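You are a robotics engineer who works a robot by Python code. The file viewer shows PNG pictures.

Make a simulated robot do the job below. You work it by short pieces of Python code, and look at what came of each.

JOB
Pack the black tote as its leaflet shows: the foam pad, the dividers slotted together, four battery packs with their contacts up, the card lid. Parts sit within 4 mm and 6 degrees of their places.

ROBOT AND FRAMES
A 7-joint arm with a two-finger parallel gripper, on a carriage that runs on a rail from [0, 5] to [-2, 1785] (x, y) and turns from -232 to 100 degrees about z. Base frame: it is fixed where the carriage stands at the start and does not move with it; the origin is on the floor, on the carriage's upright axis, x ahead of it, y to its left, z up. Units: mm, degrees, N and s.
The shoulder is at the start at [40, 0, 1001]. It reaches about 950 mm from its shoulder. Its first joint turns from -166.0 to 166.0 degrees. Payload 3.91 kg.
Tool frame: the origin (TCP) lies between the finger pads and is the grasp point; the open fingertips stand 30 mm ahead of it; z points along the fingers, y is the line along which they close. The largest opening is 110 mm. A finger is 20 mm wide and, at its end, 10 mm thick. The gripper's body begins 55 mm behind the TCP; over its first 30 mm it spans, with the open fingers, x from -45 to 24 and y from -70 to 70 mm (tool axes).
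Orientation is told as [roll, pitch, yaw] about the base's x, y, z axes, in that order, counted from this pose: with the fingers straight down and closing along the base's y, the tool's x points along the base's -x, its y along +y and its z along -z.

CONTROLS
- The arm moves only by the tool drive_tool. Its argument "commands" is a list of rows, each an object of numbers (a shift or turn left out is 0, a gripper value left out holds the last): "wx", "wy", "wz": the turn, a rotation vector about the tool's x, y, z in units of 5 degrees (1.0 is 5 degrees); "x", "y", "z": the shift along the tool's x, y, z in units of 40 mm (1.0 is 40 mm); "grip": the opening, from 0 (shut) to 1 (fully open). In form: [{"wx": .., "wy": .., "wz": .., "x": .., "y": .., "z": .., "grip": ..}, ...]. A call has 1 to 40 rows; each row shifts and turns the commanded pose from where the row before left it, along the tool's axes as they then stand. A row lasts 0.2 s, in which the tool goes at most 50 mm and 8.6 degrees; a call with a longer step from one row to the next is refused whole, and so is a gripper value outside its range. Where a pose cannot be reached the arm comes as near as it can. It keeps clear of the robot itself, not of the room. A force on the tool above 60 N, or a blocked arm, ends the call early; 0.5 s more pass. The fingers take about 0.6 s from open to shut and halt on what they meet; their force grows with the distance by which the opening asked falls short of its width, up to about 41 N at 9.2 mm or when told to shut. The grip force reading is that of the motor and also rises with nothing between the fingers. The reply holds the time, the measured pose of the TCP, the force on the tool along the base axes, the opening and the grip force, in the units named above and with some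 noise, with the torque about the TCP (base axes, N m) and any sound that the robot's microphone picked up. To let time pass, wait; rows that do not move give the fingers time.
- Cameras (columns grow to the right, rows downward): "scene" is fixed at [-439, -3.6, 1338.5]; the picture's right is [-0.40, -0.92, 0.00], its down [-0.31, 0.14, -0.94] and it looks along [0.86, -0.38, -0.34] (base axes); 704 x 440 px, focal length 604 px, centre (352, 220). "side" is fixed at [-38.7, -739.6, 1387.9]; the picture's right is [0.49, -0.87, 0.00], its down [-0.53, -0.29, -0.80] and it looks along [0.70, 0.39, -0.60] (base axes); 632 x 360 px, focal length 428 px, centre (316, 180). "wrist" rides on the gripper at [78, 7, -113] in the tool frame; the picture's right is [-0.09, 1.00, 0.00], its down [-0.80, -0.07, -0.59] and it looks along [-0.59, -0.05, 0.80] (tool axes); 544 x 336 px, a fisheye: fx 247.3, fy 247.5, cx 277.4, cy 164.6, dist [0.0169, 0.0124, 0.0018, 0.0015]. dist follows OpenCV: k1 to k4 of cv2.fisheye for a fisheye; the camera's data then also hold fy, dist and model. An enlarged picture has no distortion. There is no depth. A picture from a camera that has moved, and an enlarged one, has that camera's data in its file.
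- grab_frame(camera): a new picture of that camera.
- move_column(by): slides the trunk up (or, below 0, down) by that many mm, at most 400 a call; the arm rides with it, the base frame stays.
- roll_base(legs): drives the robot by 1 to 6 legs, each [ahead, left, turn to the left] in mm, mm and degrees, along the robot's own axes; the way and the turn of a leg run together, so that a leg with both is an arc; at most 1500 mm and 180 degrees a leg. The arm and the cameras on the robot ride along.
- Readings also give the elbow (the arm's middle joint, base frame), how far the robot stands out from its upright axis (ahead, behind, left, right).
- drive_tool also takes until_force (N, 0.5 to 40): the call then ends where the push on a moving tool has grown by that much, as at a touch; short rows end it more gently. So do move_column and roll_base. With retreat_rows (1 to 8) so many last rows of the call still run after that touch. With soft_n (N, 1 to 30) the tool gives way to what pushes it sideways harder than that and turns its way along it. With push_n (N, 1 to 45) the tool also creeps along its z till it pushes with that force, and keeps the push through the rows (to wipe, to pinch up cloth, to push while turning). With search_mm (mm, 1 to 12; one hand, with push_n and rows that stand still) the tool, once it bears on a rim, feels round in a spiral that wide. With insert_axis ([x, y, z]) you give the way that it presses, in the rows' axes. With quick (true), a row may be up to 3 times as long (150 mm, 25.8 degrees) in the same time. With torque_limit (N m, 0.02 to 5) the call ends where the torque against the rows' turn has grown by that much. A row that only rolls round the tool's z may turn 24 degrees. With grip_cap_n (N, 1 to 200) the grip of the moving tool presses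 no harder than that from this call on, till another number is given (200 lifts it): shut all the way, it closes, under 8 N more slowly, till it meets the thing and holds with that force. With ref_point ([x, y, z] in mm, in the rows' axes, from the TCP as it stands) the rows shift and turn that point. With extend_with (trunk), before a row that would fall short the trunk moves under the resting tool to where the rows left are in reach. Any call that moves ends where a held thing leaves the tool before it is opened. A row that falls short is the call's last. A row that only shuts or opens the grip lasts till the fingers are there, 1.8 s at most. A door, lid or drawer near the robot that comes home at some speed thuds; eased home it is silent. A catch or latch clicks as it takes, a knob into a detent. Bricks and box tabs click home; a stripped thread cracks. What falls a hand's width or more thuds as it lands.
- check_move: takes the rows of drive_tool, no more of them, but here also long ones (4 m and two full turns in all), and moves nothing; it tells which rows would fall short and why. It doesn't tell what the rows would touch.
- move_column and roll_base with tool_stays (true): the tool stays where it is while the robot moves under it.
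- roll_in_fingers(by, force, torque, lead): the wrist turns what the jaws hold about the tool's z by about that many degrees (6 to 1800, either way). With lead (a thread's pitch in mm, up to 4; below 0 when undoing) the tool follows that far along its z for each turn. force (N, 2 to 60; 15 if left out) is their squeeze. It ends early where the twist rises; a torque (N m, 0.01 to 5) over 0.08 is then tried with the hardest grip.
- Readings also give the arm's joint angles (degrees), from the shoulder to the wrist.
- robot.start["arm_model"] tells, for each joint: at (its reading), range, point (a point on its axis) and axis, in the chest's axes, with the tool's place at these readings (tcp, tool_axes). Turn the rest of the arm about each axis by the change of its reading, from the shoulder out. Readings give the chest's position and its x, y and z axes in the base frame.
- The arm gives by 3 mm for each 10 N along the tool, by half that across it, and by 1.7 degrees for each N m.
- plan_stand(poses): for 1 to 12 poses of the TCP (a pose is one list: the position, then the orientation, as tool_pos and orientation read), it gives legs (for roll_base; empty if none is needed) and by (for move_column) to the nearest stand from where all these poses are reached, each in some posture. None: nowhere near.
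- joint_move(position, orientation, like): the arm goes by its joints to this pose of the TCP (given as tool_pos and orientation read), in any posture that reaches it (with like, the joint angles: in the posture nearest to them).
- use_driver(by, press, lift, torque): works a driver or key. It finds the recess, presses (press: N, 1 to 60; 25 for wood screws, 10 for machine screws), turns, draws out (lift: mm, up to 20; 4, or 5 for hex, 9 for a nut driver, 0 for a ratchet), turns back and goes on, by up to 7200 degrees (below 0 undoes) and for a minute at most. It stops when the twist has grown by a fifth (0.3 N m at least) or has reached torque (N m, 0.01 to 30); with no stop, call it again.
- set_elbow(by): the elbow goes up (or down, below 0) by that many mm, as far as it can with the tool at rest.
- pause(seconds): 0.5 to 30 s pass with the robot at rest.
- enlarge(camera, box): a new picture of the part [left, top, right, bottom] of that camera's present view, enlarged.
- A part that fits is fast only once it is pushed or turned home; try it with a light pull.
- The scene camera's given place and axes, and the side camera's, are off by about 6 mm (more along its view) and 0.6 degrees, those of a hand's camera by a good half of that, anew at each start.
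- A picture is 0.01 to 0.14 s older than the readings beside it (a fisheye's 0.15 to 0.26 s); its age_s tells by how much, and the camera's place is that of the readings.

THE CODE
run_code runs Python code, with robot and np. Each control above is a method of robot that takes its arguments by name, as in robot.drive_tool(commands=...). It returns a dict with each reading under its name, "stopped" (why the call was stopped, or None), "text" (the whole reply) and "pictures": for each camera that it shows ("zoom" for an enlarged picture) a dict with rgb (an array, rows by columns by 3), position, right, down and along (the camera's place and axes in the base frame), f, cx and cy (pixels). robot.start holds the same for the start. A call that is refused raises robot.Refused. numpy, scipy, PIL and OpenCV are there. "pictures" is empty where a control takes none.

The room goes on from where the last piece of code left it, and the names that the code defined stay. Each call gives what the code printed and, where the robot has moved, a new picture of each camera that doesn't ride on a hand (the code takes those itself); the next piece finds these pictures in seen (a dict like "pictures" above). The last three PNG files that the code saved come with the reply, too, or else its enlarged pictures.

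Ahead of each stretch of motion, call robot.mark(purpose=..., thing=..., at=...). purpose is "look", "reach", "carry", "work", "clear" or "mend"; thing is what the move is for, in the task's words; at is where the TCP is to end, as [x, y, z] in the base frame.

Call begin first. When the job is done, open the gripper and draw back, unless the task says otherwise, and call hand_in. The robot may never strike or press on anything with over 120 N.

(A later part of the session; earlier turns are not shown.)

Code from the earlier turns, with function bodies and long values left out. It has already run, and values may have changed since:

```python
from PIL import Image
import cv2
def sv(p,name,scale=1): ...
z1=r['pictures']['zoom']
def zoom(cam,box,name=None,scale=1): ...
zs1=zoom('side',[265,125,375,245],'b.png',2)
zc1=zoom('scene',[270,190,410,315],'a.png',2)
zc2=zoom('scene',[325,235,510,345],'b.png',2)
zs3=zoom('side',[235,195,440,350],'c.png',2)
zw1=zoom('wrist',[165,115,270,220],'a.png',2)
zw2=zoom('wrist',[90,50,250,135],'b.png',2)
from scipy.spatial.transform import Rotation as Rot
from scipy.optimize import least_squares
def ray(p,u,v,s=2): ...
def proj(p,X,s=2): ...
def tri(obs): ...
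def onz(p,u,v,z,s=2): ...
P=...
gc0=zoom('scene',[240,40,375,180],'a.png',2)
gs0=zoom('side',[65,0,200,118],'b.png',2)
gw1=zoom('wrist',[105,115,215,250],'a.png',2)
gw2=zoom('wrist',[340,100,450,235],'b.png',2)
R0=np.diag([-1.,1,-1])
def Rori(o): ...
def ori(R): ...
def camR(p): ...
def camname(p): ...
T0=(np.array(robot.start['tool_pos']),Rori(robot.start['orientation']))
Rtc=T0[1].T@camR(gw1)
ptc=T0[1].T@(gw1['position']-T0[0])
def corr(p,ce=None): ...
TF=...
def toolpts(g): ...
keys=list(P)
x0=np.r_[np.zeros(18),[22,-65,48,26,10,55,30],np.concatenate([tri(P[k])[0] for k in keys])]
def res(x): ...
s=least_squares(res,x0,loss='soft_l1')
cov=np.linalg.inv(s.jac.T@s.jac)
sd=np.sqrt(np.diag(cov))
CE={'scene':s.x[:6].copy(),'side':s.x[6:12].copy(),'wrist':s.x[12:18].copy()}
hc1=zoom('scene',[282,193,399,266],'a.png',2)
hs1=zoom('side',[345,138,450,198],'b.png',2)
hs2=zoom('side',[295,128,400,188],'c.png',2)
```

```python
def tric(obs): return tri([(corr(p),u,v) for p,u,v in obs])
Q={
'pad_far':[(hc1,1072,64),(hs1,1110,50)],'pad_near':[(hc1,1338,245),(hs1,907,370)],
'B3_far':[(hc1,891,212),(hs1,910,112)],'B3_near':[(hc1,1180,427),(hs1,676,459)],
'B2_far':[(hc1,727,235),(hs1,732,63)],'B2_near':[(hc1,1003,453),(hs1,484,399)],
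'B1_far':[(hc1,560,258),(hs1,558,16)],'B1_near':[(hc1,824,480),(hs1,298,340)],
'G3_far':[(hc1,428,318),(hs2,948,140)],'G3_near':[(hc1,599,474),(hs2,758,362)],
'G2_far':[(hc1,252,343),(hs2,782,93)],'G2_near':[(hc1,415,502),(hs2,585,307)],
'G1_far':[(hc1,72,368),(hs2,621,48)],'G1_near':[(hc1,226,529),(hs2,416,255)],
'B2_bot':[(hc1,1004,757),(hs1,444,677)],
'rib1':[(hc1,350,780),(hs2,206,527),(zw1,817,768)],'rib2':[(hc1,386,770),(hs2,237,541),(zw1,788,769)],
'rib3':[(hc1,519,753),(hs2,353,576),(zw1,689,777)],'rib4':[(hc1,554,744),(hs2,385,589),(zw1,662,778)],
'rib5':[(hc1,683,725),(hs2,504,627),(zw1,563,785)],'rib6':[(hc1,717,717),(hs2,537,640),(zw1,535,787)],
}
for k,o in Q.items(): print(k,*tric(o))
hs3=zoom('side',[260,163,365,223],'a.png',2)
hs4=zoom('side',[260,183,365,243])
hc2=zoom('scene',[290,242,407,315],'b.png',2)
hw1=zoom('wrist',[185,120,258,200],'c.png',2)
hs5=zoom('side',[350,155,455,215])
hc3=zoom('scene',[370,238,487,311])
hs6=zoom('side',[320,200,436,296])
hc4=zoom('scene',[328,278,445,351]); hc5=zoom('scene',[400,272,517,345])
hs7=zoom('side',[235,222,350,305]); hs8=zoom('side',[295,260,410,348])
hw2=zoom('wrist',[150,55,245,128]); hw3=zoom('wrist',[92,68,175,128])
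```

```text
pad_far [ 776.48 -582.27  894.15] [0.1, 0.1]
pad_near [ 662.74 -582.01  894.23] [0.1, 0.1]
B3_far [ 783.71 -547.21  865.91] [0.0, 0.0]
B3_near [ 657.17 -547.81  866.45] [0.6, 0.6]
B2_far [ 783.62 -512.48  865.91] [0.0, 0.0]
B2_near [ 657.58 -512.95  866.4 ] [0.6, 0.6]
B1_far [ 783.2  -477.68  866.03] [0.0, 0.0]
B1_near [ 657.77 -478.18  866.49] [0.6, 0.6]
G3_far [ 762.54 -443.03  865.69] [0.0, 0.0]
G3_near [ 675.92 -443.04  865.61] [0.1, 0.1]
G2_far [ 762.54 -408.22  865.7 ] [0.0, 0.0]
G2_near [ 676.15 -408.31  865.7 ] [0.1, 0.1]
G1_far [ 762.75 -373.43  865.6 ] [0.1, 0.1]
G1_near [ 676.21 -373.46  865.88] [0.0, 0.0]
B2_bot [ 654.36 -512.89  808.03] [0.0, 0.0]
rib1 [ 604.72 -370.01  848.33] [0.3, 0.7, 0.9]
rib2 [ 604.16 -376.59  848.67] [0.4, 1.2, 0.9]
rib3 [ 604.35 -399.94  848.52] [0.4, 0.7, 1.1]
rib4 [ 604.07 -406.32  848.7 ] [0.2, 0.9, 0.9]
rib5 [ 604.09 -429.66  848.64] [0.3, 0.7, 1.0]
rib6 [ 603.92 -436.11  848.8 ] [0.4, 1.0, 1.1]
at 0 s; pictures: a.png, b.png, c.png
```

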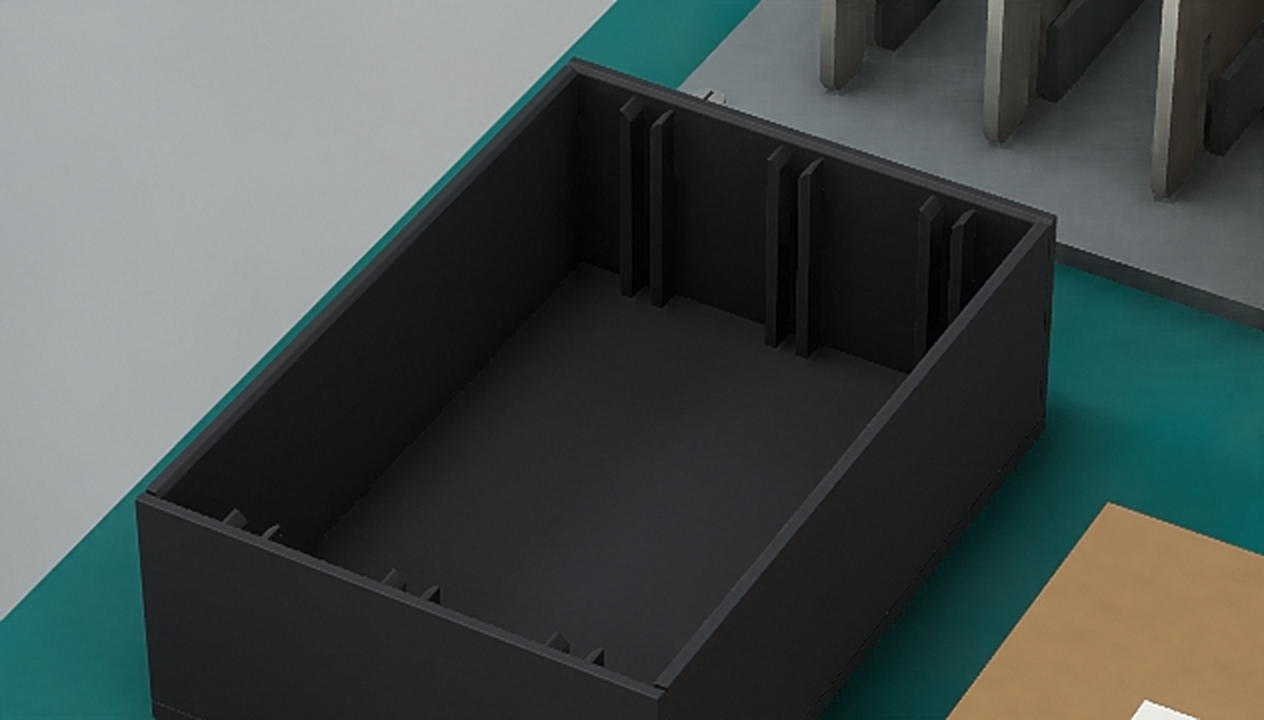

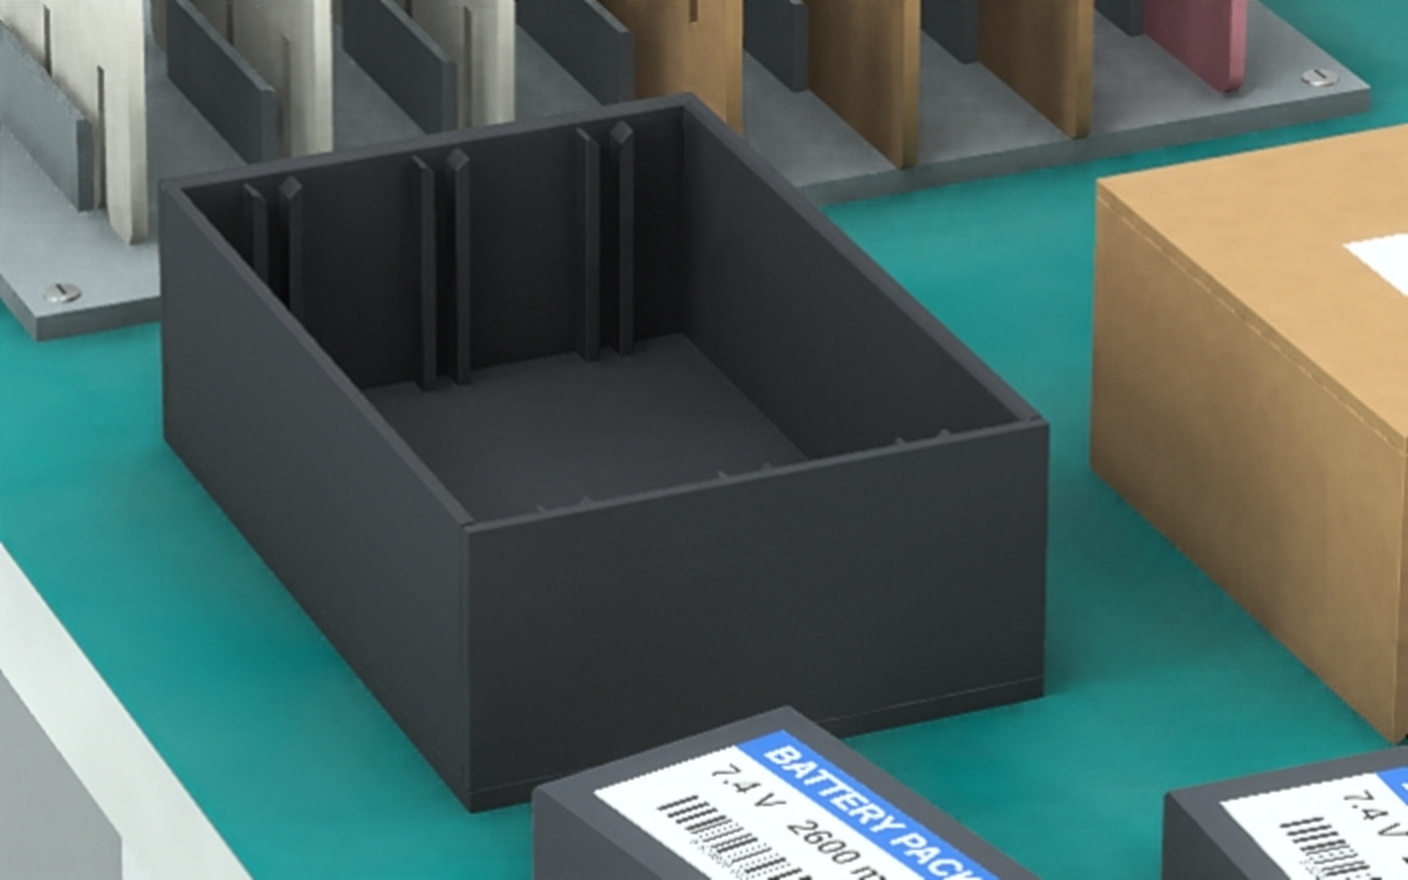

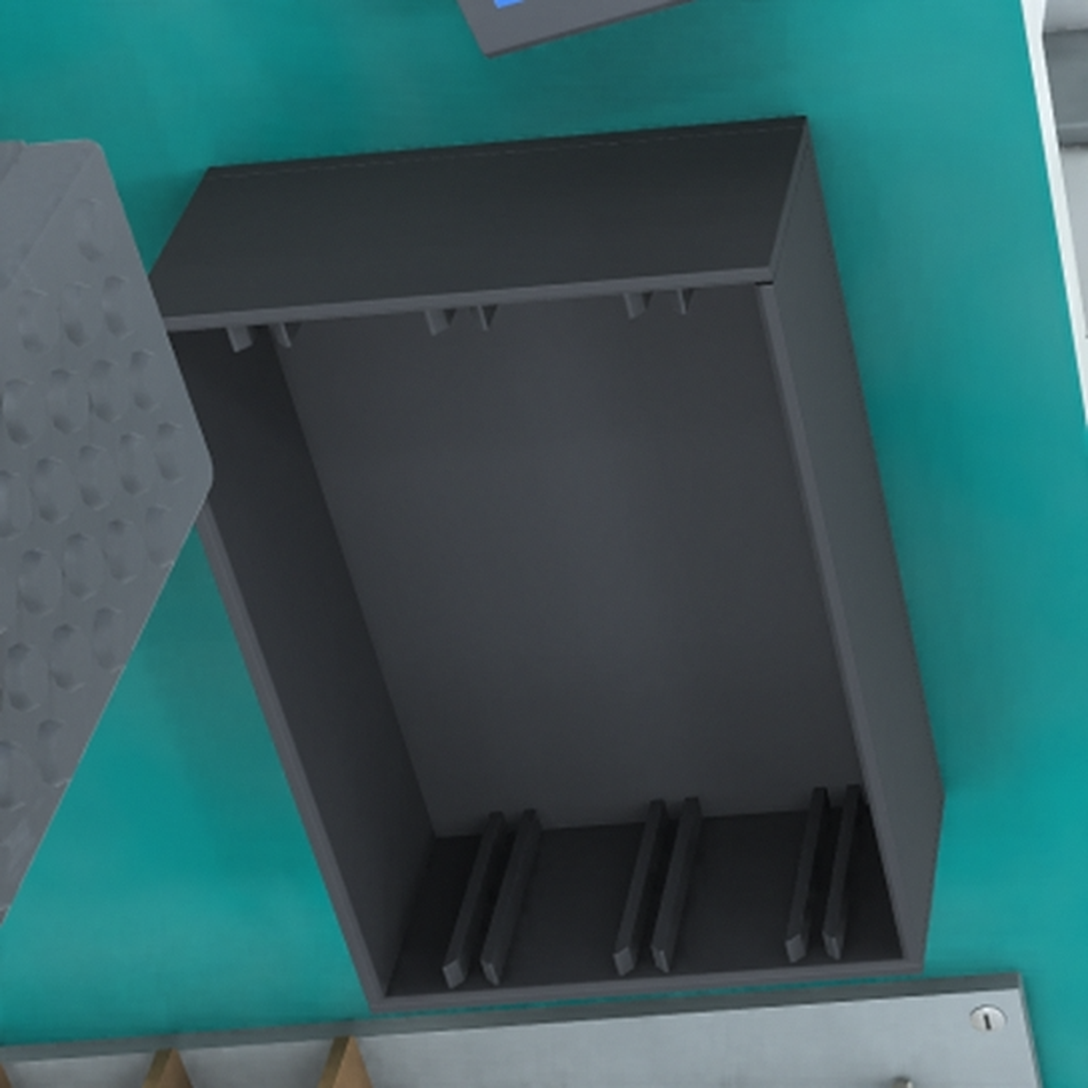

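```python
src=r'''
from scipy.ndimage import map_coordinates, gaussian_filter
import itertools
M={}; OBJ={}
for c in CE:
    for i in range(6): M[f'{c}.{i}']=CE[c][i]
M.update({'zt':803.,'t.L':140,'t.W':96.3,'t.H':46.4,'t.w':2.5,'t.f':2.5,'t.rd':6,'t.rp':29.8,'t.rg':4.5,'t.rt':2,
 'p.L':119,'p.W':4,'p.H':87,'B.L':132.5,'B.W':3.8,'B.H':58,'B.p':52.7,'B.s':5,'G.L':89.5,'G.W':3.8,'G.H':58,'G.p':29.8,'G.s':5,
 'l.L':148,'l.W':105,'l.H':52,'b.L':80,'b.W':45,'b.H':21.5,'r.L':133,'r.W':262,'r.H':5,'h.L':60,'h.W':13,'h.H':20})
def addobj(n,kind,x,y,z,rz=0,frame='w',Rb=None):
    OBJ[n]=dict(kind=kind,frame=frame,Rb=np.eye(3) if Rb is None else Rb)
    M.update({n+'.x':x,n+'.y':y,n+'.z':z,n+'.rx':0.,n+'.ry':0.,n+'.rz':rz})
def opose(n,m=None,T=None):
    m=m or M; o=OBJ[n]
    R=Rot.from_euler('xyz',[m[n+'.rx'],m[n+'.ry'],m[n+'.rz']],degrees=True).as_matrix()
    R=o['Rb']@R
    c=np.array([m[n+'.x'],m[n+'.y'],m[n+'.z']])
    if o['frame']=='w': return c+[0,0,m['zt']],R
    if T is None: return c,R
    return T[0]+T[1]@c,T[1]@R
def boxedges(lo,hi,cut=2.,axes=(0,1,2),minlen=10):
    E=[]
    for a in axes:
        if hi[a]-lo[a]<minlen: continue
        b,c=[i for i in range(3) if i!=a]
        for sb,sc in itertools.product((0,1),(0,1)):
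            p=np.zeros(3);p[b]=(lo,hi)[sb][b];p[c]=(lo,hi)[sc][c];q=p.copy();p[a]=lo[a]+cut;q[a]=hi[a]-cut
            n1=np.zeros(3);n1[b]=2*sb-1;n2=np.zeros(3);n2[c]=2*sc-1
            E.append([p,q,n1,n2])
    return E
_gc={}
def geom(k,m):
    key=(k,)+tuple(v for kk,v in m.items() if kk.startswith(k+'.'))
    if key in _gc: return _gc[key]
    if len(_gc)>2000: _gc.clear()
    L,W,H=m[k+'.L'],m[k+'.W'],m[k+'.H']
    lo,hi=np.array([-L/2,-W/2,0]),np.array([L/2,W/2,H])
    B=[(lo,hi)]; E=boxedges(lo,hi,cut=6 if k in 'pBG' else 2)
    if k in 'BG':
        for j in (-1,0,1):
            for sx in (-1,1):
                for sy in (-1,1):
                    x=j*m[k+'.p']+sx*m[k+'.s']/2; z0,z1=(H/2+3,H-6) if k=='B' else (6,H/2-2)
                    E.append([np.array([x,sy*W/2,z0]),np.array([x,sy*W/2,z1]),np.array([0,sy,0.]),np.array([0,sy,0.])])
    if k=='t':
        w=m['t.w'];f=m['t.f']
        B=[(lo,np.array([L/2,W/2,f])),(lo,np.array([-L/2+w,W/2,H])),(lo,np.array([L/2,-W/2+w,H])),(np.array([L/2-w,-W/2,0]),hi),(np.array([-L/2,W/2-w,0]),hi)]
        for e in boxedges(lo+[w,w,f],hi-[w,w,0],cut=8,axes=(0,1)):
            e[2]=e[3]=np.array([0,0,1.]);E.append(e)
        for sx in (-1,1):
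            for j in (-1,0,1):
                for sy in (-1,1):
                    xs=sorted([sx*(L/2-w),sx*(L/2-w-m['t.rd'])]); ys=sorted([j*m['t.rp']+sy*m['t.rg']/2,j*m['t.rp']+sy*(m['t.rg']/2+m['t.rt'])])
                    B.append((np.array([xs[0],ys[0],f]),np.array([xs[1],ys[1],H-2])))
                    for y,s in zip(ys,(-1,1)):
                        x=sx*(L/2-w-m['t.rd'])
                        E.append([np.array([x,y,f+6]),np.array([x,y,H-6]),np.array([-sx,0,0.]),np.array([0,s,0.])])
    _gc[key]=(B,np.array(E)); return _gc[key]
def gripboxes(w):
    h=w/2
    return [(np.array(a,float),np.array(b,float)) for a,b in [([-11.5,h-1,0],[11.5,h+11,31.5]),([-13,h-1,-60],[13,h+18,3]),([-11.5,-h-11,0],[11.5,-h+1,31.5]),([-13,-h-18,-60],[13,-h+1,3]),
      ([-14,h-1,-65],[14,h+22,-42]),([-14,-h-22,-65],[14,-h+1,-42]),([-26,-58,-105],[24.5,58,-54]),([-36,-36,-400],[36,36,-100])]]
def occluded(X,o,boxes):
    occ=np.zeros(len(X),bool)
    for c,R,lo,hi in boxes:
        a=(X-c)@R; b=(o-c)@R; d=b-a; d[np.abs(d)<1e-9]=1e-9
        t1=(lo+0.05-a)/d;t2=(hi-0.05-a)/d
        tn=np.minimum(t1,t2).max(1);tf=np.maximum(t1,t2).min(1)
        occ|=(tn<tf)&(tf>0)&(tn<1)
    return occ
def camof(p,m):
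    c=camname(p); e=np.array([m[f'{c}.{i}'] for i in range(6)])
    if '_R' not in p: p['_R']=camR(p)
    return p['position']+p['_R']@e[:3],p['_R']@Rot.from_rotvec(np.radians(e[3:])).as_matrix()
def prj(p,cam,X):
    d=(X-cam[0])@cam[1]
    return d[...,:2]/d[...,2:3]*p['f']+[p['cx']-0.5,p['cy']-0.5],d[...,2]
def vboxes(v):
    bs=[]
    for n in v['objs']:
        c,R=opose(n,M,v['T'])
        bs+=[(c,R,lo,hi) for lo,hi in geom(OBJ[n]['kind'],M)[0]]
    return bs+[(v['T'][0],v['T'][1],lo,hi) for lo,hi in gripboxes(v['w'])]
def samples(v,names,step=7):
    p=v['p'];cam=camof(p,M);bs=vboxes(v);h,w=p['rgb'].shape[:2];out=[]
    for n in names:
        if n not in v['objs']: continue
        c,R=opose(n,M,v['T']);E=geom(OBJ[n]['kind'],M)[1]
        A=E[:,0]@R.T+c;B=E[:,1]@R.T+c
        a,za=prj(p,cam,A);b,zb=prj(p,cam,B)
        I=[];Tt=[]
        for i in range(len(E)):
            if min(za[i],zb[i])<20: continue
            vd=cam[0]-(A[i]+B[i])/2
            if max(vd@R@E[i,2],vd@R@E[i,3])<=0: continue
            k=int(min(40,np.linalg.norm(a[i]-b[i])/step))
            if k<1: continue
            I+=[i]*k;Tt+=list((np.arange(k)+.5)/k)
        if not I: continue
        I=np.array(I);Tt=np.array(Tt);X=A[I]+(B[I]-A[I])*Tt[:,None];uv,zz=prj(p,cam,X)
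        ok=(uv[:,0]>8)&(uv[:,0]<w-8)&(uv[:,1]>8)&(uv[:,1]<h-8)&~occluded(X,cam[0],bs)
        if not ok.any(): continue
        tg=(b-a)[I];tg/=np.linalg.norm(tg,axis=1)[:,None]
        out.append(dict(n=n,I=I[ok],t=Tt[ok],uv=uv[ok],tg=tg[ok],nr=np.c_[-tg[ok,1],tg[ok,0]],mm=zz[ok]/p['f']))
    return out
def measure(v,names,rng):
    p=v['p']
    if '_g' not in p: p['_g']=[gaussian_filter(np.sqrt(p['rgb'][...,c].astype(np.float32)+5),0.6) for c in range(3)]
    out=[]
    for s in samples(v,names):
        r=max(1.5,rng/np.median(s['mm'])); ds=np.arange(-r-1,r+1.01,0.25)
        pts=s['uv'][:,None,None,:]+s['nr'][:,None,None,:]*ds[None,:,None,None]+s['tg'][:,None,None,:]*np.arange(-3,4)[None,None,:,None]
        pr=np.stack([map_coordinates(g,[pts[...,1],pts[...,0]],order=1,mode='nearest').mean(2) for g in p['_g']],-1)
        gr=np.linalg.norm(pr[:,4:]-pr[:,:-4],axis=-1); dd=ds[2:-2]
        pk=np.zeros_like(gr,bool);pk[:,1:-1]=(gr[:,1:-1]>=gr[:,2:])&(gr[:,1:-1]>gr[:,:-2])
        sc=np.where(pk,gr,0)*np.exp(-0.5*(dd/(0.8*r))**2)
        j=sc.argmax(1);ar=np.arange(len(j));ok=(sc[ar,j]>0)&(gr[ar,j]>0.22)
        j=np.clip(j,1,len(dd)-2);g0,g1,g2=gr[ar,j-1],gr[ar,j],gr[ar,j+1]
        d=dd[j]+0.25*0.5*(g0-g2)/np.minimum(g0-2*g1+g2,-1e-6)
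        s['me']=s['uv']+s['nr']*d[:,None]; s['wt']=np.clip(g1/0.8,0.3,1)
        if ok.any(): out.append({k:(x[ok] if k!='n' else x) for k,x in s.items()})
    return out
PRI={}
for c,sg in (('scene',[4,4,8,.4,.4,.4]),('side',[4,4,8,.4,.4,.4]),('wrist',[2.5,2.5,5,.25,.25,.25])):
    for i in range(6): PRI[f'{c}.{i}']=(0,sg[i])
def fit(views,names,free,rngs=(1.5,0.8,0.6),extra=None,pri=None,show=True):
    free=list(free); st={k:M[k] for k in free}
    for rng in rngs:
        ms=[(v,measure(v,names,rng)) for v in views]
        def f(x):
            m=dict(M);m.update(zip(free,x));out=[]
            gs={k:geom(k,m)[1] for k in {OBJ[n]['kind'] for n in names}}
            ps={n:opose(n,m) for n in names}
            for v,ss in ms:
                if not ss: continue
                cam=camof(v['p'],m)
                for s in ss:
                    c,R=ps[s['n']]
                    if OBJ[s['n']]['frame']!='w': c,R=v['T'][0]+v['T'][1]@c,v['T'][1]@R
                    E=gs[OBJ[s['n']]['kind']][s['I']]
                    X=(E[:,0]+(E[:,1]-E[:,0])*s['t'][:,None])@R.T+c
                    r=((prj(v['p'],cam,X)[0]-s['me'])*s['nr']).sum(1)/0.5
                    out.append(np.sign(r)*np.sqrt(np.log1p(r*r))*s['wt']*0.5)
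            for k in free:
                mu,sg=(pri or {}).get(k) or PRI.get(k) or (st[k],3.)
                out.append([(m[k]-mu)/sg])
            if extra: out.append(extra(m))
            return np.concatenate(out)
        x0=np.array([M[k] for k in free],float)
        s=least_squares(lambda d:f(x0+d-1),np.ones(len(free)),diff_step=1e-4,max_nfev=25,ftol=1e-5)
        M.update(zip(free,x0+s.x-1))
    sd=np.sqrt(np.diag(np.linalg.inv(s.jac.T@s.jac)))
    for c in CE: CE[c]=np.array([M[f'{c}.{i}'] for i in range(6)])
    if show: print('n',len(s.fun),'rms',round(float(np.sqrt(np.mean(s.fun**2))),3),'; '.join(f'{k}={M[k]:.2f}±{e:.2f}' for k,e in zip(free,sd)))
def overlay(v,name,names=None,s=2,gamma=0.75):
    im=cv2.resize((255*(v['p']['rgb']/255.)**gamma).astype(np.uint8),None,fx=s,fy=s,interpolation=cv2.INTER_CUBIC)
    for q in samples(v,names or v['objs'],step=4):
        for u in q['uv']: cv2.circle(im,tuple(int(round(((a+.5)*s-.5)*16)) for a in u),16,(255,255,0),-1,cv2.LINE_AA,4)
    Image.fromarray(im).save(name)
def K(n,s): return [n+'.'+a for a in s.split()]
'''
open('lib1.py','w').write(src); exec(src)
addobj('tote','t',540.8,-403.8,0)
addobj('lid','l',488.3,-568.4,0,90)
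addobj('rack','r',720,-478,0)
for n,k,y in (('pad','p',-582.1),('B3','B',-547.3),('B2','B',-512.6),('B1','B',-477.8),('G3','G',-443),('G2','G',-408.2),('G1','G',-373.4)):
    addobj(n,k,720,y,5); addobj('h'+n,'h',720,y,5)
addobj('b1','b',402.1,-382.4,0,11.3);addobj('b2','b',359.4,-457.9,0,-1.8);addobj('b3','b',371.4,-524.5,0,0.9);addobj('b4','b',363.1,-624,0,-21.1)
plates=['pad','B1','B2','B3','G1','G2','G3']; packs=['b1','b2','b3','b4']
present=list(OBJ)
V0=[dict(p=p,T=T0,w=110,objs=list(present)) for p in (hc1,hs1,hs2,hs3,hs4,hc2,hw1,hs5,hc3,hs6,hc4,hc5,hs7,hs8,hw2,hw3,gw1)]
import time;t=time.time()
names=['tote','lid','rack']+plates+packs
free=K('tote','x y rz')+K('lid','x y rz')+K('rack','x y rz')+sum([K(n,'x y') for n in plates],[])+sum([K(n,'x y rz') for n in packs],[])+sum([K(k,'L W H') for k in 'tpBGlbr'],[])
fit(V0,names,free,rngs=(1.3,0.8))
print(time.time()-t)
overlay(V0[0],'a.png');overlay(V0[3],'b.png');overlay(V0[6],'c.png')
```

```text
n 9508 rms 0.396 tote.x=540.41±0.03; tote.y=-403.44±0.02; tote.rz=0.08±0.02; lid.x=488.52±0.04; lid.y=-568.47±0.03; lid.rz=90.41±0.02; rack.x=719.59±0.11; rack.y=-477.80±0.05; rack.rz=0.11±0.03; pad.x=719.75±0.12; pad.y=-582.13±0.02; B1.x=719.52±0.10; B1.y=-477.80±0.03; B2.x=719.55±0.11; B2.y=-512.59±0.02; B3.x=719.63±0.11; B3.y=-547.36±0.02; G1.x=719.51±0.11; G1.y=-373.41±0.03; G2.x=719.56±0.10; G2.y=-408.20±0.03; G3.x=719.63±0.10; G3.y=-442.96±0.03; b1.x=401.56±0.04; b1.y=-382.19±0.04; b1.rz=11.13±0.07; b2.x=359.03±0.04; b2.y=-457.87±0.03; b2.rz=-1.88±0.07; b3.x=371.12±0.04; b3.y=-524.39±0.03; b3.rz=1.18±0.07; b4.x=362.98±0.05; b4.y=-624.07±0.04; b4.rz=-20.66±0.08; t.L=140.94±0.05; t.W=96.09±0.04; t.H=46.96±0.02; p.L=120.49±0.24; p.W=3.13±0.05; p.H=86.55±0.07; B.L=133.16±0.17; B.W=3.12±0.03; B.H=57.61±0.04; G.L=89.48±0.15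; G.W=3.17±0.04; G.H=57.57±0.04; l.L=148.65±0.05; l.W=105.49±0.07; l.H=52.15±0.03; b.L=79.87±0.05; b.W=44.86±0.03; b.H=21.96±0.02; r.L=129.96±0.19; r.W=260.50±0.09; r.H=4.92±0.05
10.578643083572388
at 0 s; pictures: a.png, b.png, c.png
```

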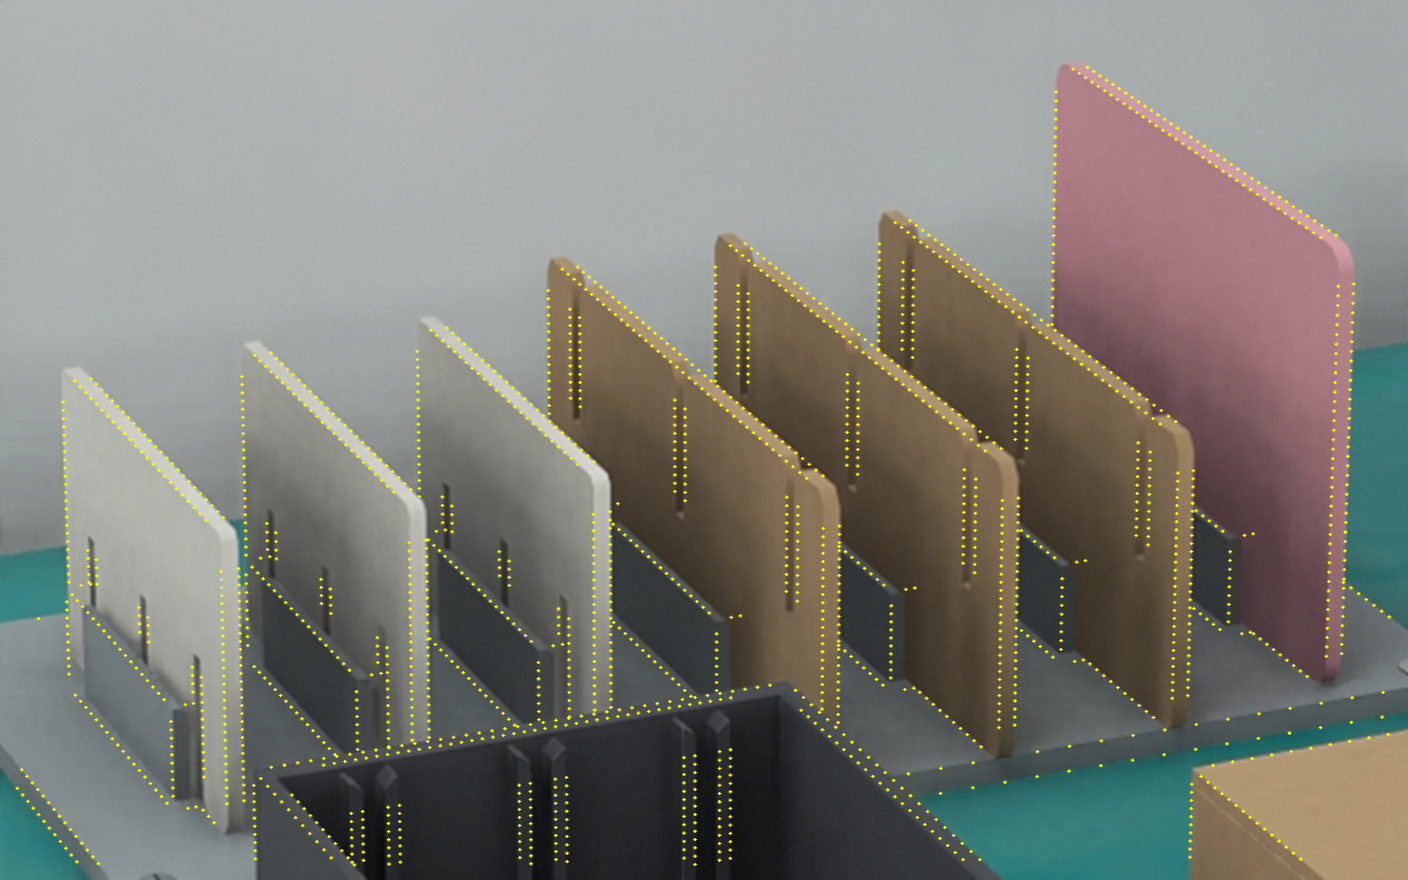

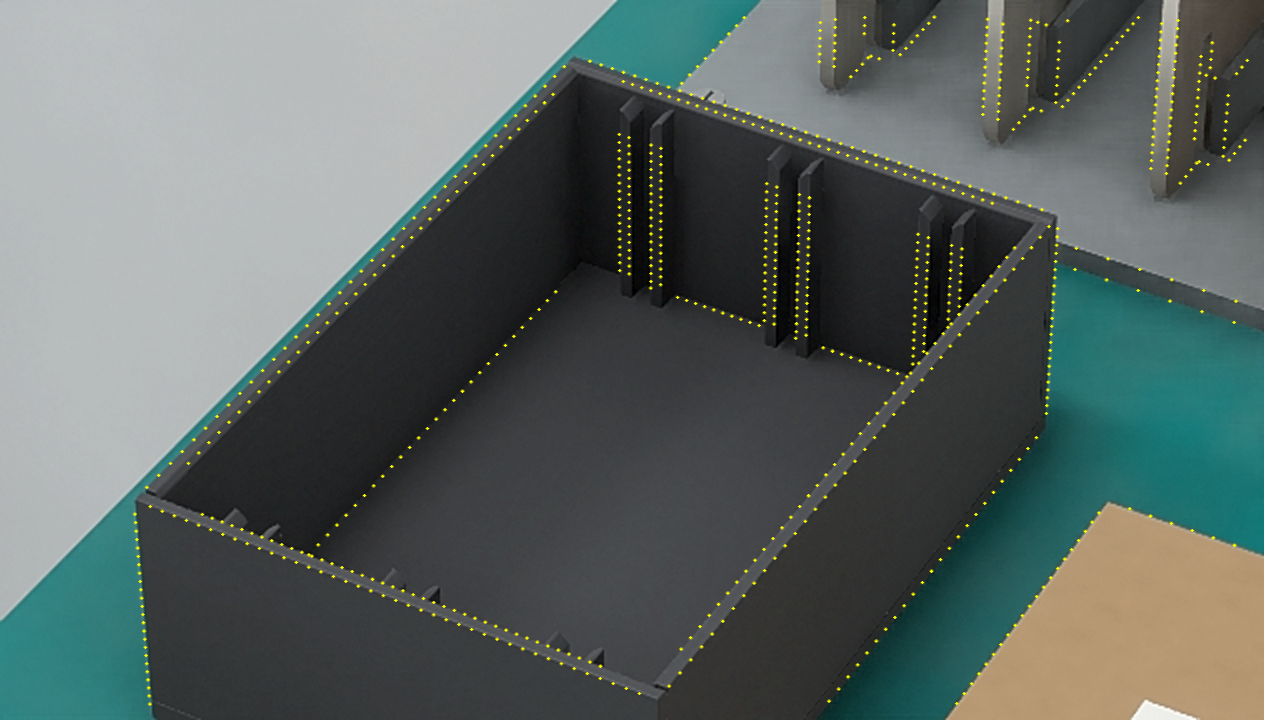

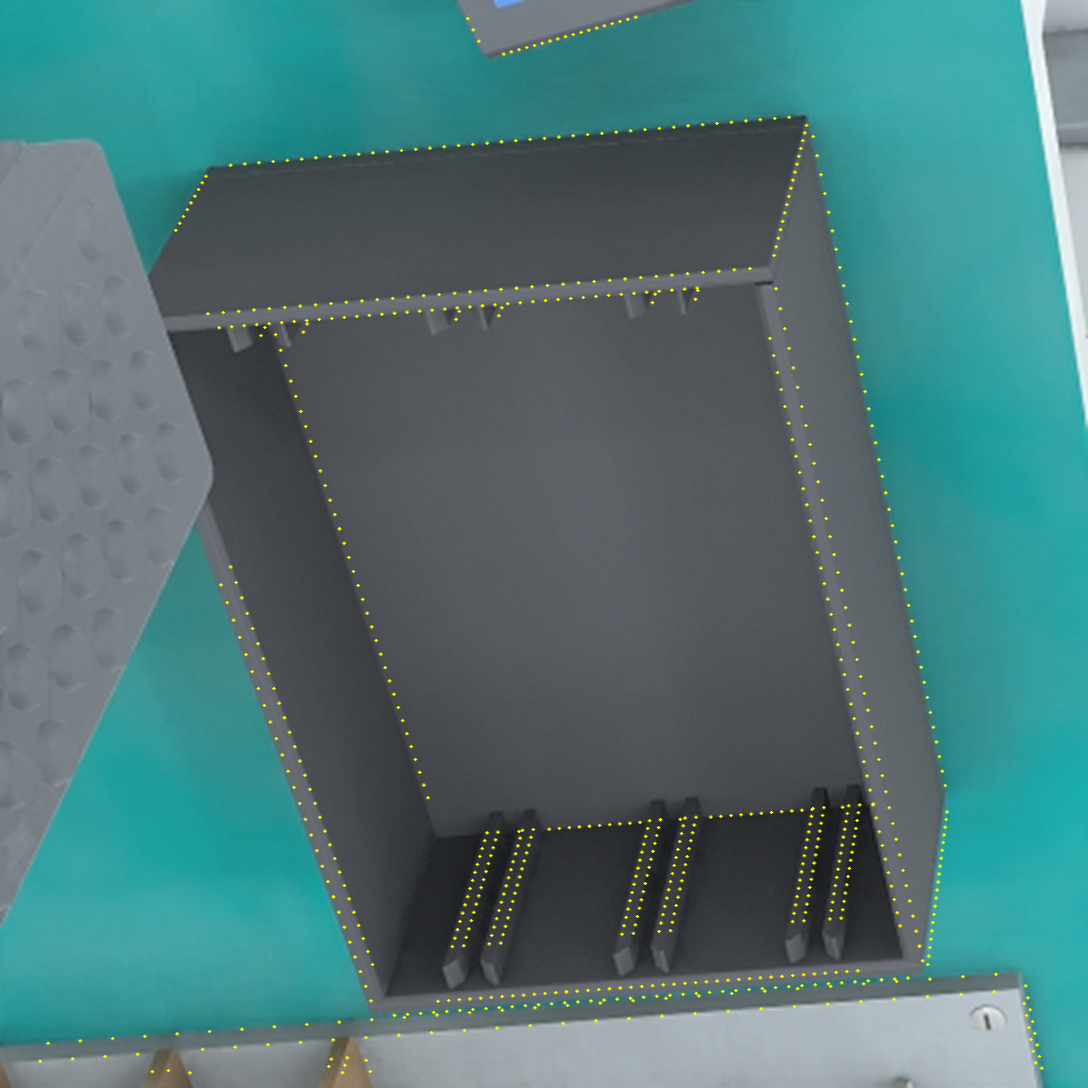

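```python
src2=r'''
from scipy.spatial.transform import Slerp
def Rx(a): return Rot.from_euler('x',a,degrees=True).as_matrix()
def Ry(a): return Rot.from_euler('y',a,degrees=True).as_matrix()
def Rz(a): return Rot.from_euler('z',a,degrees=True).as_matrix()
def rv(R): return np.degrees(Rot.from_matrix(R).as_rotvec())
def Rv(v): return Rot.from_rotvec(np.radians(v)).as_matrix()
def mkrows(start,poses,grips=None):
    rows=[];p,R=start
    for i,(q,S) in enumerate(poses):
        d=R.T@(np.asarray(q)-p)/40;w=rv(R.T@S)/5
        r=dict(x=d[0],y=d[1],z=d[2],wx=w[0],wy=w[1],wz=w[2])
        r={k:round(float(a),5) for k,a in r.items()}
        if grips is not None and grips[i] is not None: r['grip']=float(np.clip(grips[i]/110,0,1))
        rows.append(r);p,R=np.asarray(q,float),S
    return rows
def path(start,wps,v=40,w=7,blend=25,acc=16,vend=None):
    # smooth rows through waypoints; v mm and w degrees a row at most
    W=[start]+[(np.asarray(a[0],float),a[1]) for a in wps]; k=v/w
    bl=[0]+[(a[2] if len(a)>2 else blend) for a in wps]
    def dist(a,b): return max(np.linalg.norm(a[0]-b[0]),k*np.linalg.norm(rv(a[1].T@b[1])))
    def lerp(a,b,t): return (a[0]+(b[0]-a[0])*t,a[1]@Rv(rv(a[1].T@b[1])*t))
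    D=[W[0]];cur=W[0]
    for i in range(1,len(W)):
        if i<len(W)-1:
            d0,d1=dist(W[i-1],W[i]),dist(W[i],W[i+1])
            a=lerp(W[i],W[i-1],min(0.5,bl[i]/max(d0,1e-6)));b=lerp(W[i],W[i+1],min(0.5,bl[i]/max(d1,1e-6)))
            D+=[lerp(cur,a,t) for t in np.linspace(0,1,6)[1:]]
            D+=[lerp(lerp(a,W[i],t),lerp(W[i],b,t),t) for t in np.linspace(0,1,11)[1:]];cur=b
        else: D+=[lerp(cur,W[i],t) for t in np.linspace(0,1,6)[1:]]
    s=np.r_[0,np.cumsum([dist(a,b)+1e-9 for a,b in zip(D,D[1:])])];L=s[-1]
    n=1
    while True:
        st=np.minimum(v,np.minimum(acc*(np.arange(n)+0.7),(vend or acc)*(np.arange(n)[::-1]+0.5)))
        if st.sum()>=L: break
        n+=1
    out=[]
    for x in np.cumsum(st)/st.sum()*L:
        j=min(np.searchsorted(s,x-1e-9),len(s)-1);j=max(j,1);out.append(lerp(D[j-1],D[j],(x-s[j-1])/(s[j]-s[j-1])))
    return out
LOG=[]
def campose():
    p=robot.grab_frame(camera='wrist')['pictures']['wrist'];R=camR(p)@Rtc.T
    return p['position']-R@ptc,R
ST={}
def after(r,tgt=None):
    T=campose();ST['T']=T;ST['w']=r['gripper_width'];ST['r']=r
    LOG.append((np.array(r['tool_pos']),np.array(r['orientation']),T,tgt))
    print('t',r['time_s'],'stopped',r['stopped'],'| read',r['tool_pos'],r['orientation'],'| cam',T[0],ori(T[1]),'| F',r['wrist_force'],'M',r['moment'],'w',r['gripper_width'],'g',r['grasp_force'])
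    if tgt is not None: print('   err',T[0]-tgt[0],rv(T[1]@tgt[1].T),'q',r['joint angles'],'chest',r['chest position'])
    known=('time_s','tool_pos','orientation','wrist_force','moment','gripper_width','grasp_force','joint angles','elbow','trunk travel','robot x','stands out','chest ')
    ex=[l for l in r['text'].splitlines() if not l.startswith(known)]
    if ex: print('   ',ex)
def drive(poses,grips=None,start=None,**kw):
    start=start or ST['cmd']
    r=robot.drive_tool(commands=mkrows(start,poses,grips),**kw)
    ST['cmd']=(np.asarray(poses[-1][0],float),poses[-1][1]);after(r,poses[-1])
    if r['stopped']: ST['cmd']=ST['T']
    return r
def go(wps,grip=None,gat=0,v=40,w=7,blend=25,acc=16,vend=None,**kw):
    ps=path(ST['cmd'],wps,v,w,blend,acc,vend);g=[None]*len(ps)
    if grip is not None: g[min(len(ps)-1,int(gat*len(ps)))]=grip
    return drive(ps,g,**kw)
def setgrip(wd,**kw): return drive([ST['cmd']],[wd],**kw)
RAW={c:robot.start['pictures'][c] for c in ('scene','side')}
def rawpx(cam,X):
    X=np.atleast_2d(X)
    if cam!='wrist': return prj(RAW[cam],camof(RAW[cam],M),X)[0]
    T=ST['T'];e=CE['wrist'];R=T[1]@Rtc;o=T[0]+T[1]@ptc+R@e[:3];d=(X-o)@(R@Rv(e[3:]))
    r=np.hypot(d[:,0],d[:,1]);th=np.arctan2(r,d[:,2]);td=th*(1+.0169*th**2+.0124*th**4+.0018*th**6+.0015*th**8)
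    return np.c_[247.3*td*d[:,0]/r+277.4,247.5*td*d[:,1]/r+164.6]
def look(cam,X,pad=6,name=None,minw=None):
    uv=rawpx(cam,np.array(X,float));Wd,Ht={'scene':(704,440),'side':(632,360),'wrist':(544,336)}[cam]
    lo=uv.min(0)-pad;hi=uv.max(0)+pad;c=(lo+hi)/2
    mw=np.array({'scene':(116,72),'side':(104,59),'wrist':(70,70)}[cam]) if minw is None else np.array(minw)
    h=np.maximum(hi-lo,mw)/2
    b=[int(max(0,c[0]-h[0])),int(max(0,c[1]-h[1])),int(min(Wd,c[0]+h[0])),int(min(Ht,c[1]+h[1]))]
    p=zoom(cam,b,name,2)
    return dict(p=p,T=ST['T'],w=ST['w'],objs=list(present))
def corners(n):
    c,R=opose(n,M,ST['T']);k=OBJ[n]['kind']
    return np.array([[a*M[k+'.L']/2,b*M[k+'.W']/2,h*M[k+'.H']] for a in(-1,1) for b in(-1,1) for h in(0,1)])@R.T+c
def intool(X): return ST['T'][0]+np.array(X,float)@ST['T'][1].T
def mark(purpose,thing,at): robot.mark(purpose=purpose,thing=thing,at=[round(float(a),1) for a in at])
'''
open('lib2.py','w').write(src2); exec(src2)
a=np.degrees(np.arctan2(0.0893,0.996)); b=36.5
Rtc=Rz(a)@np.array([[0,-np.cos(np.radians(b)),-np.sin(np.radians(b))],[1,0,0],[0,-np.sin(np.radians(b)),np.cos(np.radians(b))]])
ptc=np.array([78.3,7.0,-113.2])
ST['T']=campose();ST['w']=110;ST['cmd']=ST['T'];print(a,ST['T'][0],ori(ST['T'][1]))
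print('leaflet',onz(corr(zc1),1227,272,808),onz(corr(zs3),938,697,808),tri([(corr(z1),558,114,1),(corr(RAW['side']),583,270,1)]),tri([(corr(z1),275,20,1),(corr(RAW['side']),604,102,1)]))
print('stem top',tric([(zc2,1336,482),(zs3,488,588),(zw2,35,274)]),'bottle top',tric([(zc2,658,785),(zw2,685,75)]))
Rpad=Rx(-52)@R0
Rpl=np.stack([[0,0,1.],[-1,0,0],[0,-1,0]],1)
print(np.linalg.det(Rpl),Rpad[:,2])
for nm,ps in {'pad':[([719.6,-582,912],R0),([719.6,-582,1000],R0),([540,-400,980],Rx(-25)@R0),([540,-366,872],Rpad)],
 'grey':[([719.6,-443,880],R0),([600,-420,950],Rz(-45)@R0),([488,-403,880],Rz(-90)@R0)],
 'grey+':[([719.6,-443,880],R0),([600,-420,950],Rz(45)@R0),([593,-403,880],Rz(90)@R0)]}.items():
    print(nm,robot.check_move(commands=mkrows(ST['T'],ps))['text'])
```

```text
5.123362320427036 [ 318.19 -267.67 1147.8 ] [-0.04  0.    0.  ]
leaflet [ 758.3  -691.81  808.  ] [ 339.83 -675.65  808.  ] (array([ 334.44, -826.89, 1064.63]), [1.0, 1.0]) (array([ 747.83, -837.94, 1066.06]), [1.2, 1.2])
stem top (array([ 251.71, -562.1 ,  894.94]), [0.9, 0.9, 0.7]) bottle top (array([ 226.32, -389.5 ,  876.43]), [1.0, 1.0])
1.0 [ 0.   -0.79 -0.62]
pad would fall short: row 1, 2, 3 (row 1: the arm is stretched; short by 196.0 mm and 0.0 degrees; another posture of the arm reaches the last pose; with extend_with the robot looks for a place from which the rows are in reach)
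grey would fall short: row 1, 2 (row 1: the arm is stretched; short by 94.0 mm and 0.0 degrees; another posture of the arm reaches the last pose; with extend_with the robot looks for a place from which the rows are in reach)
grey+ would fall short: row 1, 2 (row 1: the arm is stretched; short by 94.0 mm and 0.0 degrees; another posture of the arm reaches the last pose; with extend_with the robot looks for a place from which the rows are in reach)
at 0 s; pictures: scene, side
```

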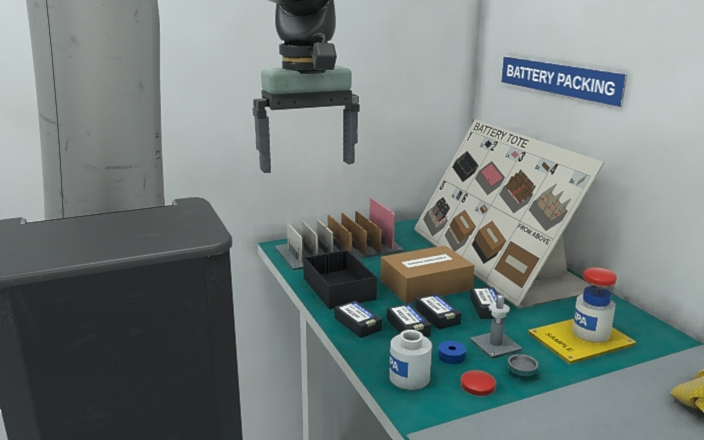

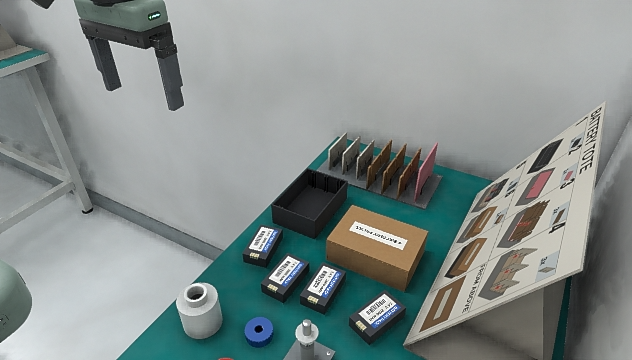

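```python
AM=robot.start['arm_model']
def fk(q,chest=np.array([0,0,1001.])):
    R=np.eye(3);t=np.zeros(3);pts=[]
    for i in range(7):
        a=np.array(AM['axis'][i]);a=a/np.linalg.norm(a);p=np.array(AM['point'][i])
        pts.append(R@p+t+chest)
        Ri=Rv(a*(q[i]-AM['at'][i]));t=R@(p-Ri@p)+t;R=R@Ri
    return R@np.array(AM['tcp'])+t+chest,R@np.array(AM['tool_axes']).T,np.array(pts)
for q4 in (2,10,15,20,25,30,35,40,50):
    q=list(AM['at']);q[3]=q4;pts=fk(q)[2];print(q4,np.linalg.norm(pts[5]-pts[1]).round(1),end='; ')
print()
def lean(b): return Ry(-b)@R0
def tcp_from_tip(tip,R): return np.array(tip,float)-30*R[:,2]
for n,tip,bs in (('pad',[677,-582,877],(50,55,58,62)),('B3',[695,-547.4,850],(45,50,55)),('B2',[705,-512.6,850],(40,45,50)),('B1',[705,-477.8,850],(30,35,40)),('G3',[724,-443,850],(25,30,35)),('G2',[724,-408,850],(20,25,30)),('G1',[722,-373,850],(15,20,25))):
    for b in bs:
        R=lean(b);p=tcp_from_tip(tip,R);wr=p-205*R[:,2]
        print(n,b,np.linalg.norm(wr-[40,0,1001]).round(1),robot.check_move(commands=mkrows(ST['T'],[(p-50*R[:,2],R),(p,R),(p+[0,0,30],R)]))['text'][:110])
```

```text
2 741.2; 10 743.7; 15 743.5; 20 741.9; 25 738.8; 30 734.3; 35 728.5; 40 721.2; 50 702.6; 
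pad 50 740.5 every row is in reach
pad 55 732.4 every row is in reach
pad 58 728.2 every row is in reach
pad 62 723.5 every row is in reach
B3 45 734.1 every row is in reach
B3 50 724.7 every row is in reach
B3 55 716.8 every row is in reach
B2 40 726.5 every row is in reach
B2 45 715.4 every row is in reach
B2 50 705.7 every row is in reach
B1 30 728.6 every row is in reach
B1 35 714.9 every row is in reach
B1 40 702.3 every row is in reach
G3 25 736.2 every row is in reach
G3 30 721.1 every row is in reach
G3 35 706.8 every row is in reach
G2 20 731.9 every row is in reach
G2 25 715.7 every row is in reach
G2 30 700.1 every row is in reach
G1 15 728.5 every row is in reach
G1 20 711.3 every row is in reach
G1 25 694.6 every row is in reach
at 0 s; pictures: scene, side
```

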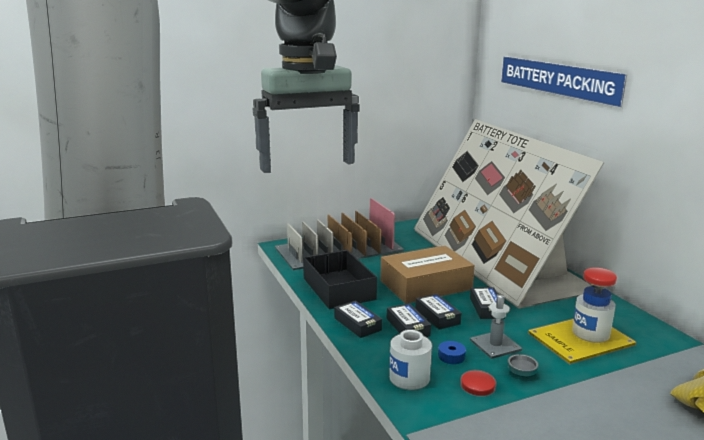

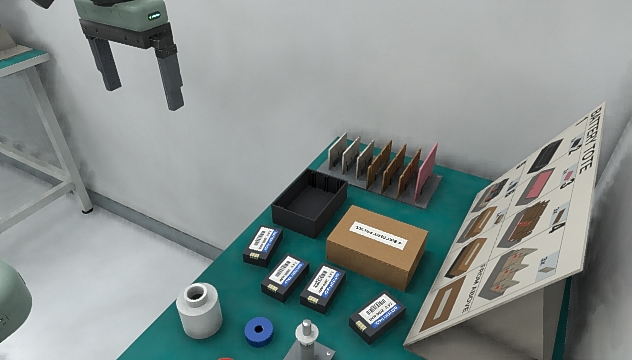

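```python
def onplane(p,u,v,ax,val,s=2):
    o,d=ray(corr(p),u,v,s); return o+d*(val-o[ax])/d[ax]
tl=lambda X:(X-T0[0])@T0[1]
X=tric([(gc0,872,188),(gs0,107,56)]);print(tl(X[0]),X[1])
yy=X[0][1]
for uv in ((890,100),(872,18)): print(tl(onplane(gc0,*uv,1,yy)))
print(tl(onplane(gc0,748,183,2,X[0][2])))
z=zoom('scene',[230,0,390,100],'a.png',2)
z=zoom('side',[0,0,200,114],'b.png',2)
```

```text
[  90.58   -2.46 -109.22] [0.1, 0.1]
[  99.54   -2.48 -125.63]
[  90.94   -2.51 -139.37]
[  75.85   16.48 -109.25]
at 0 s; pictures: a.png, b.png
```

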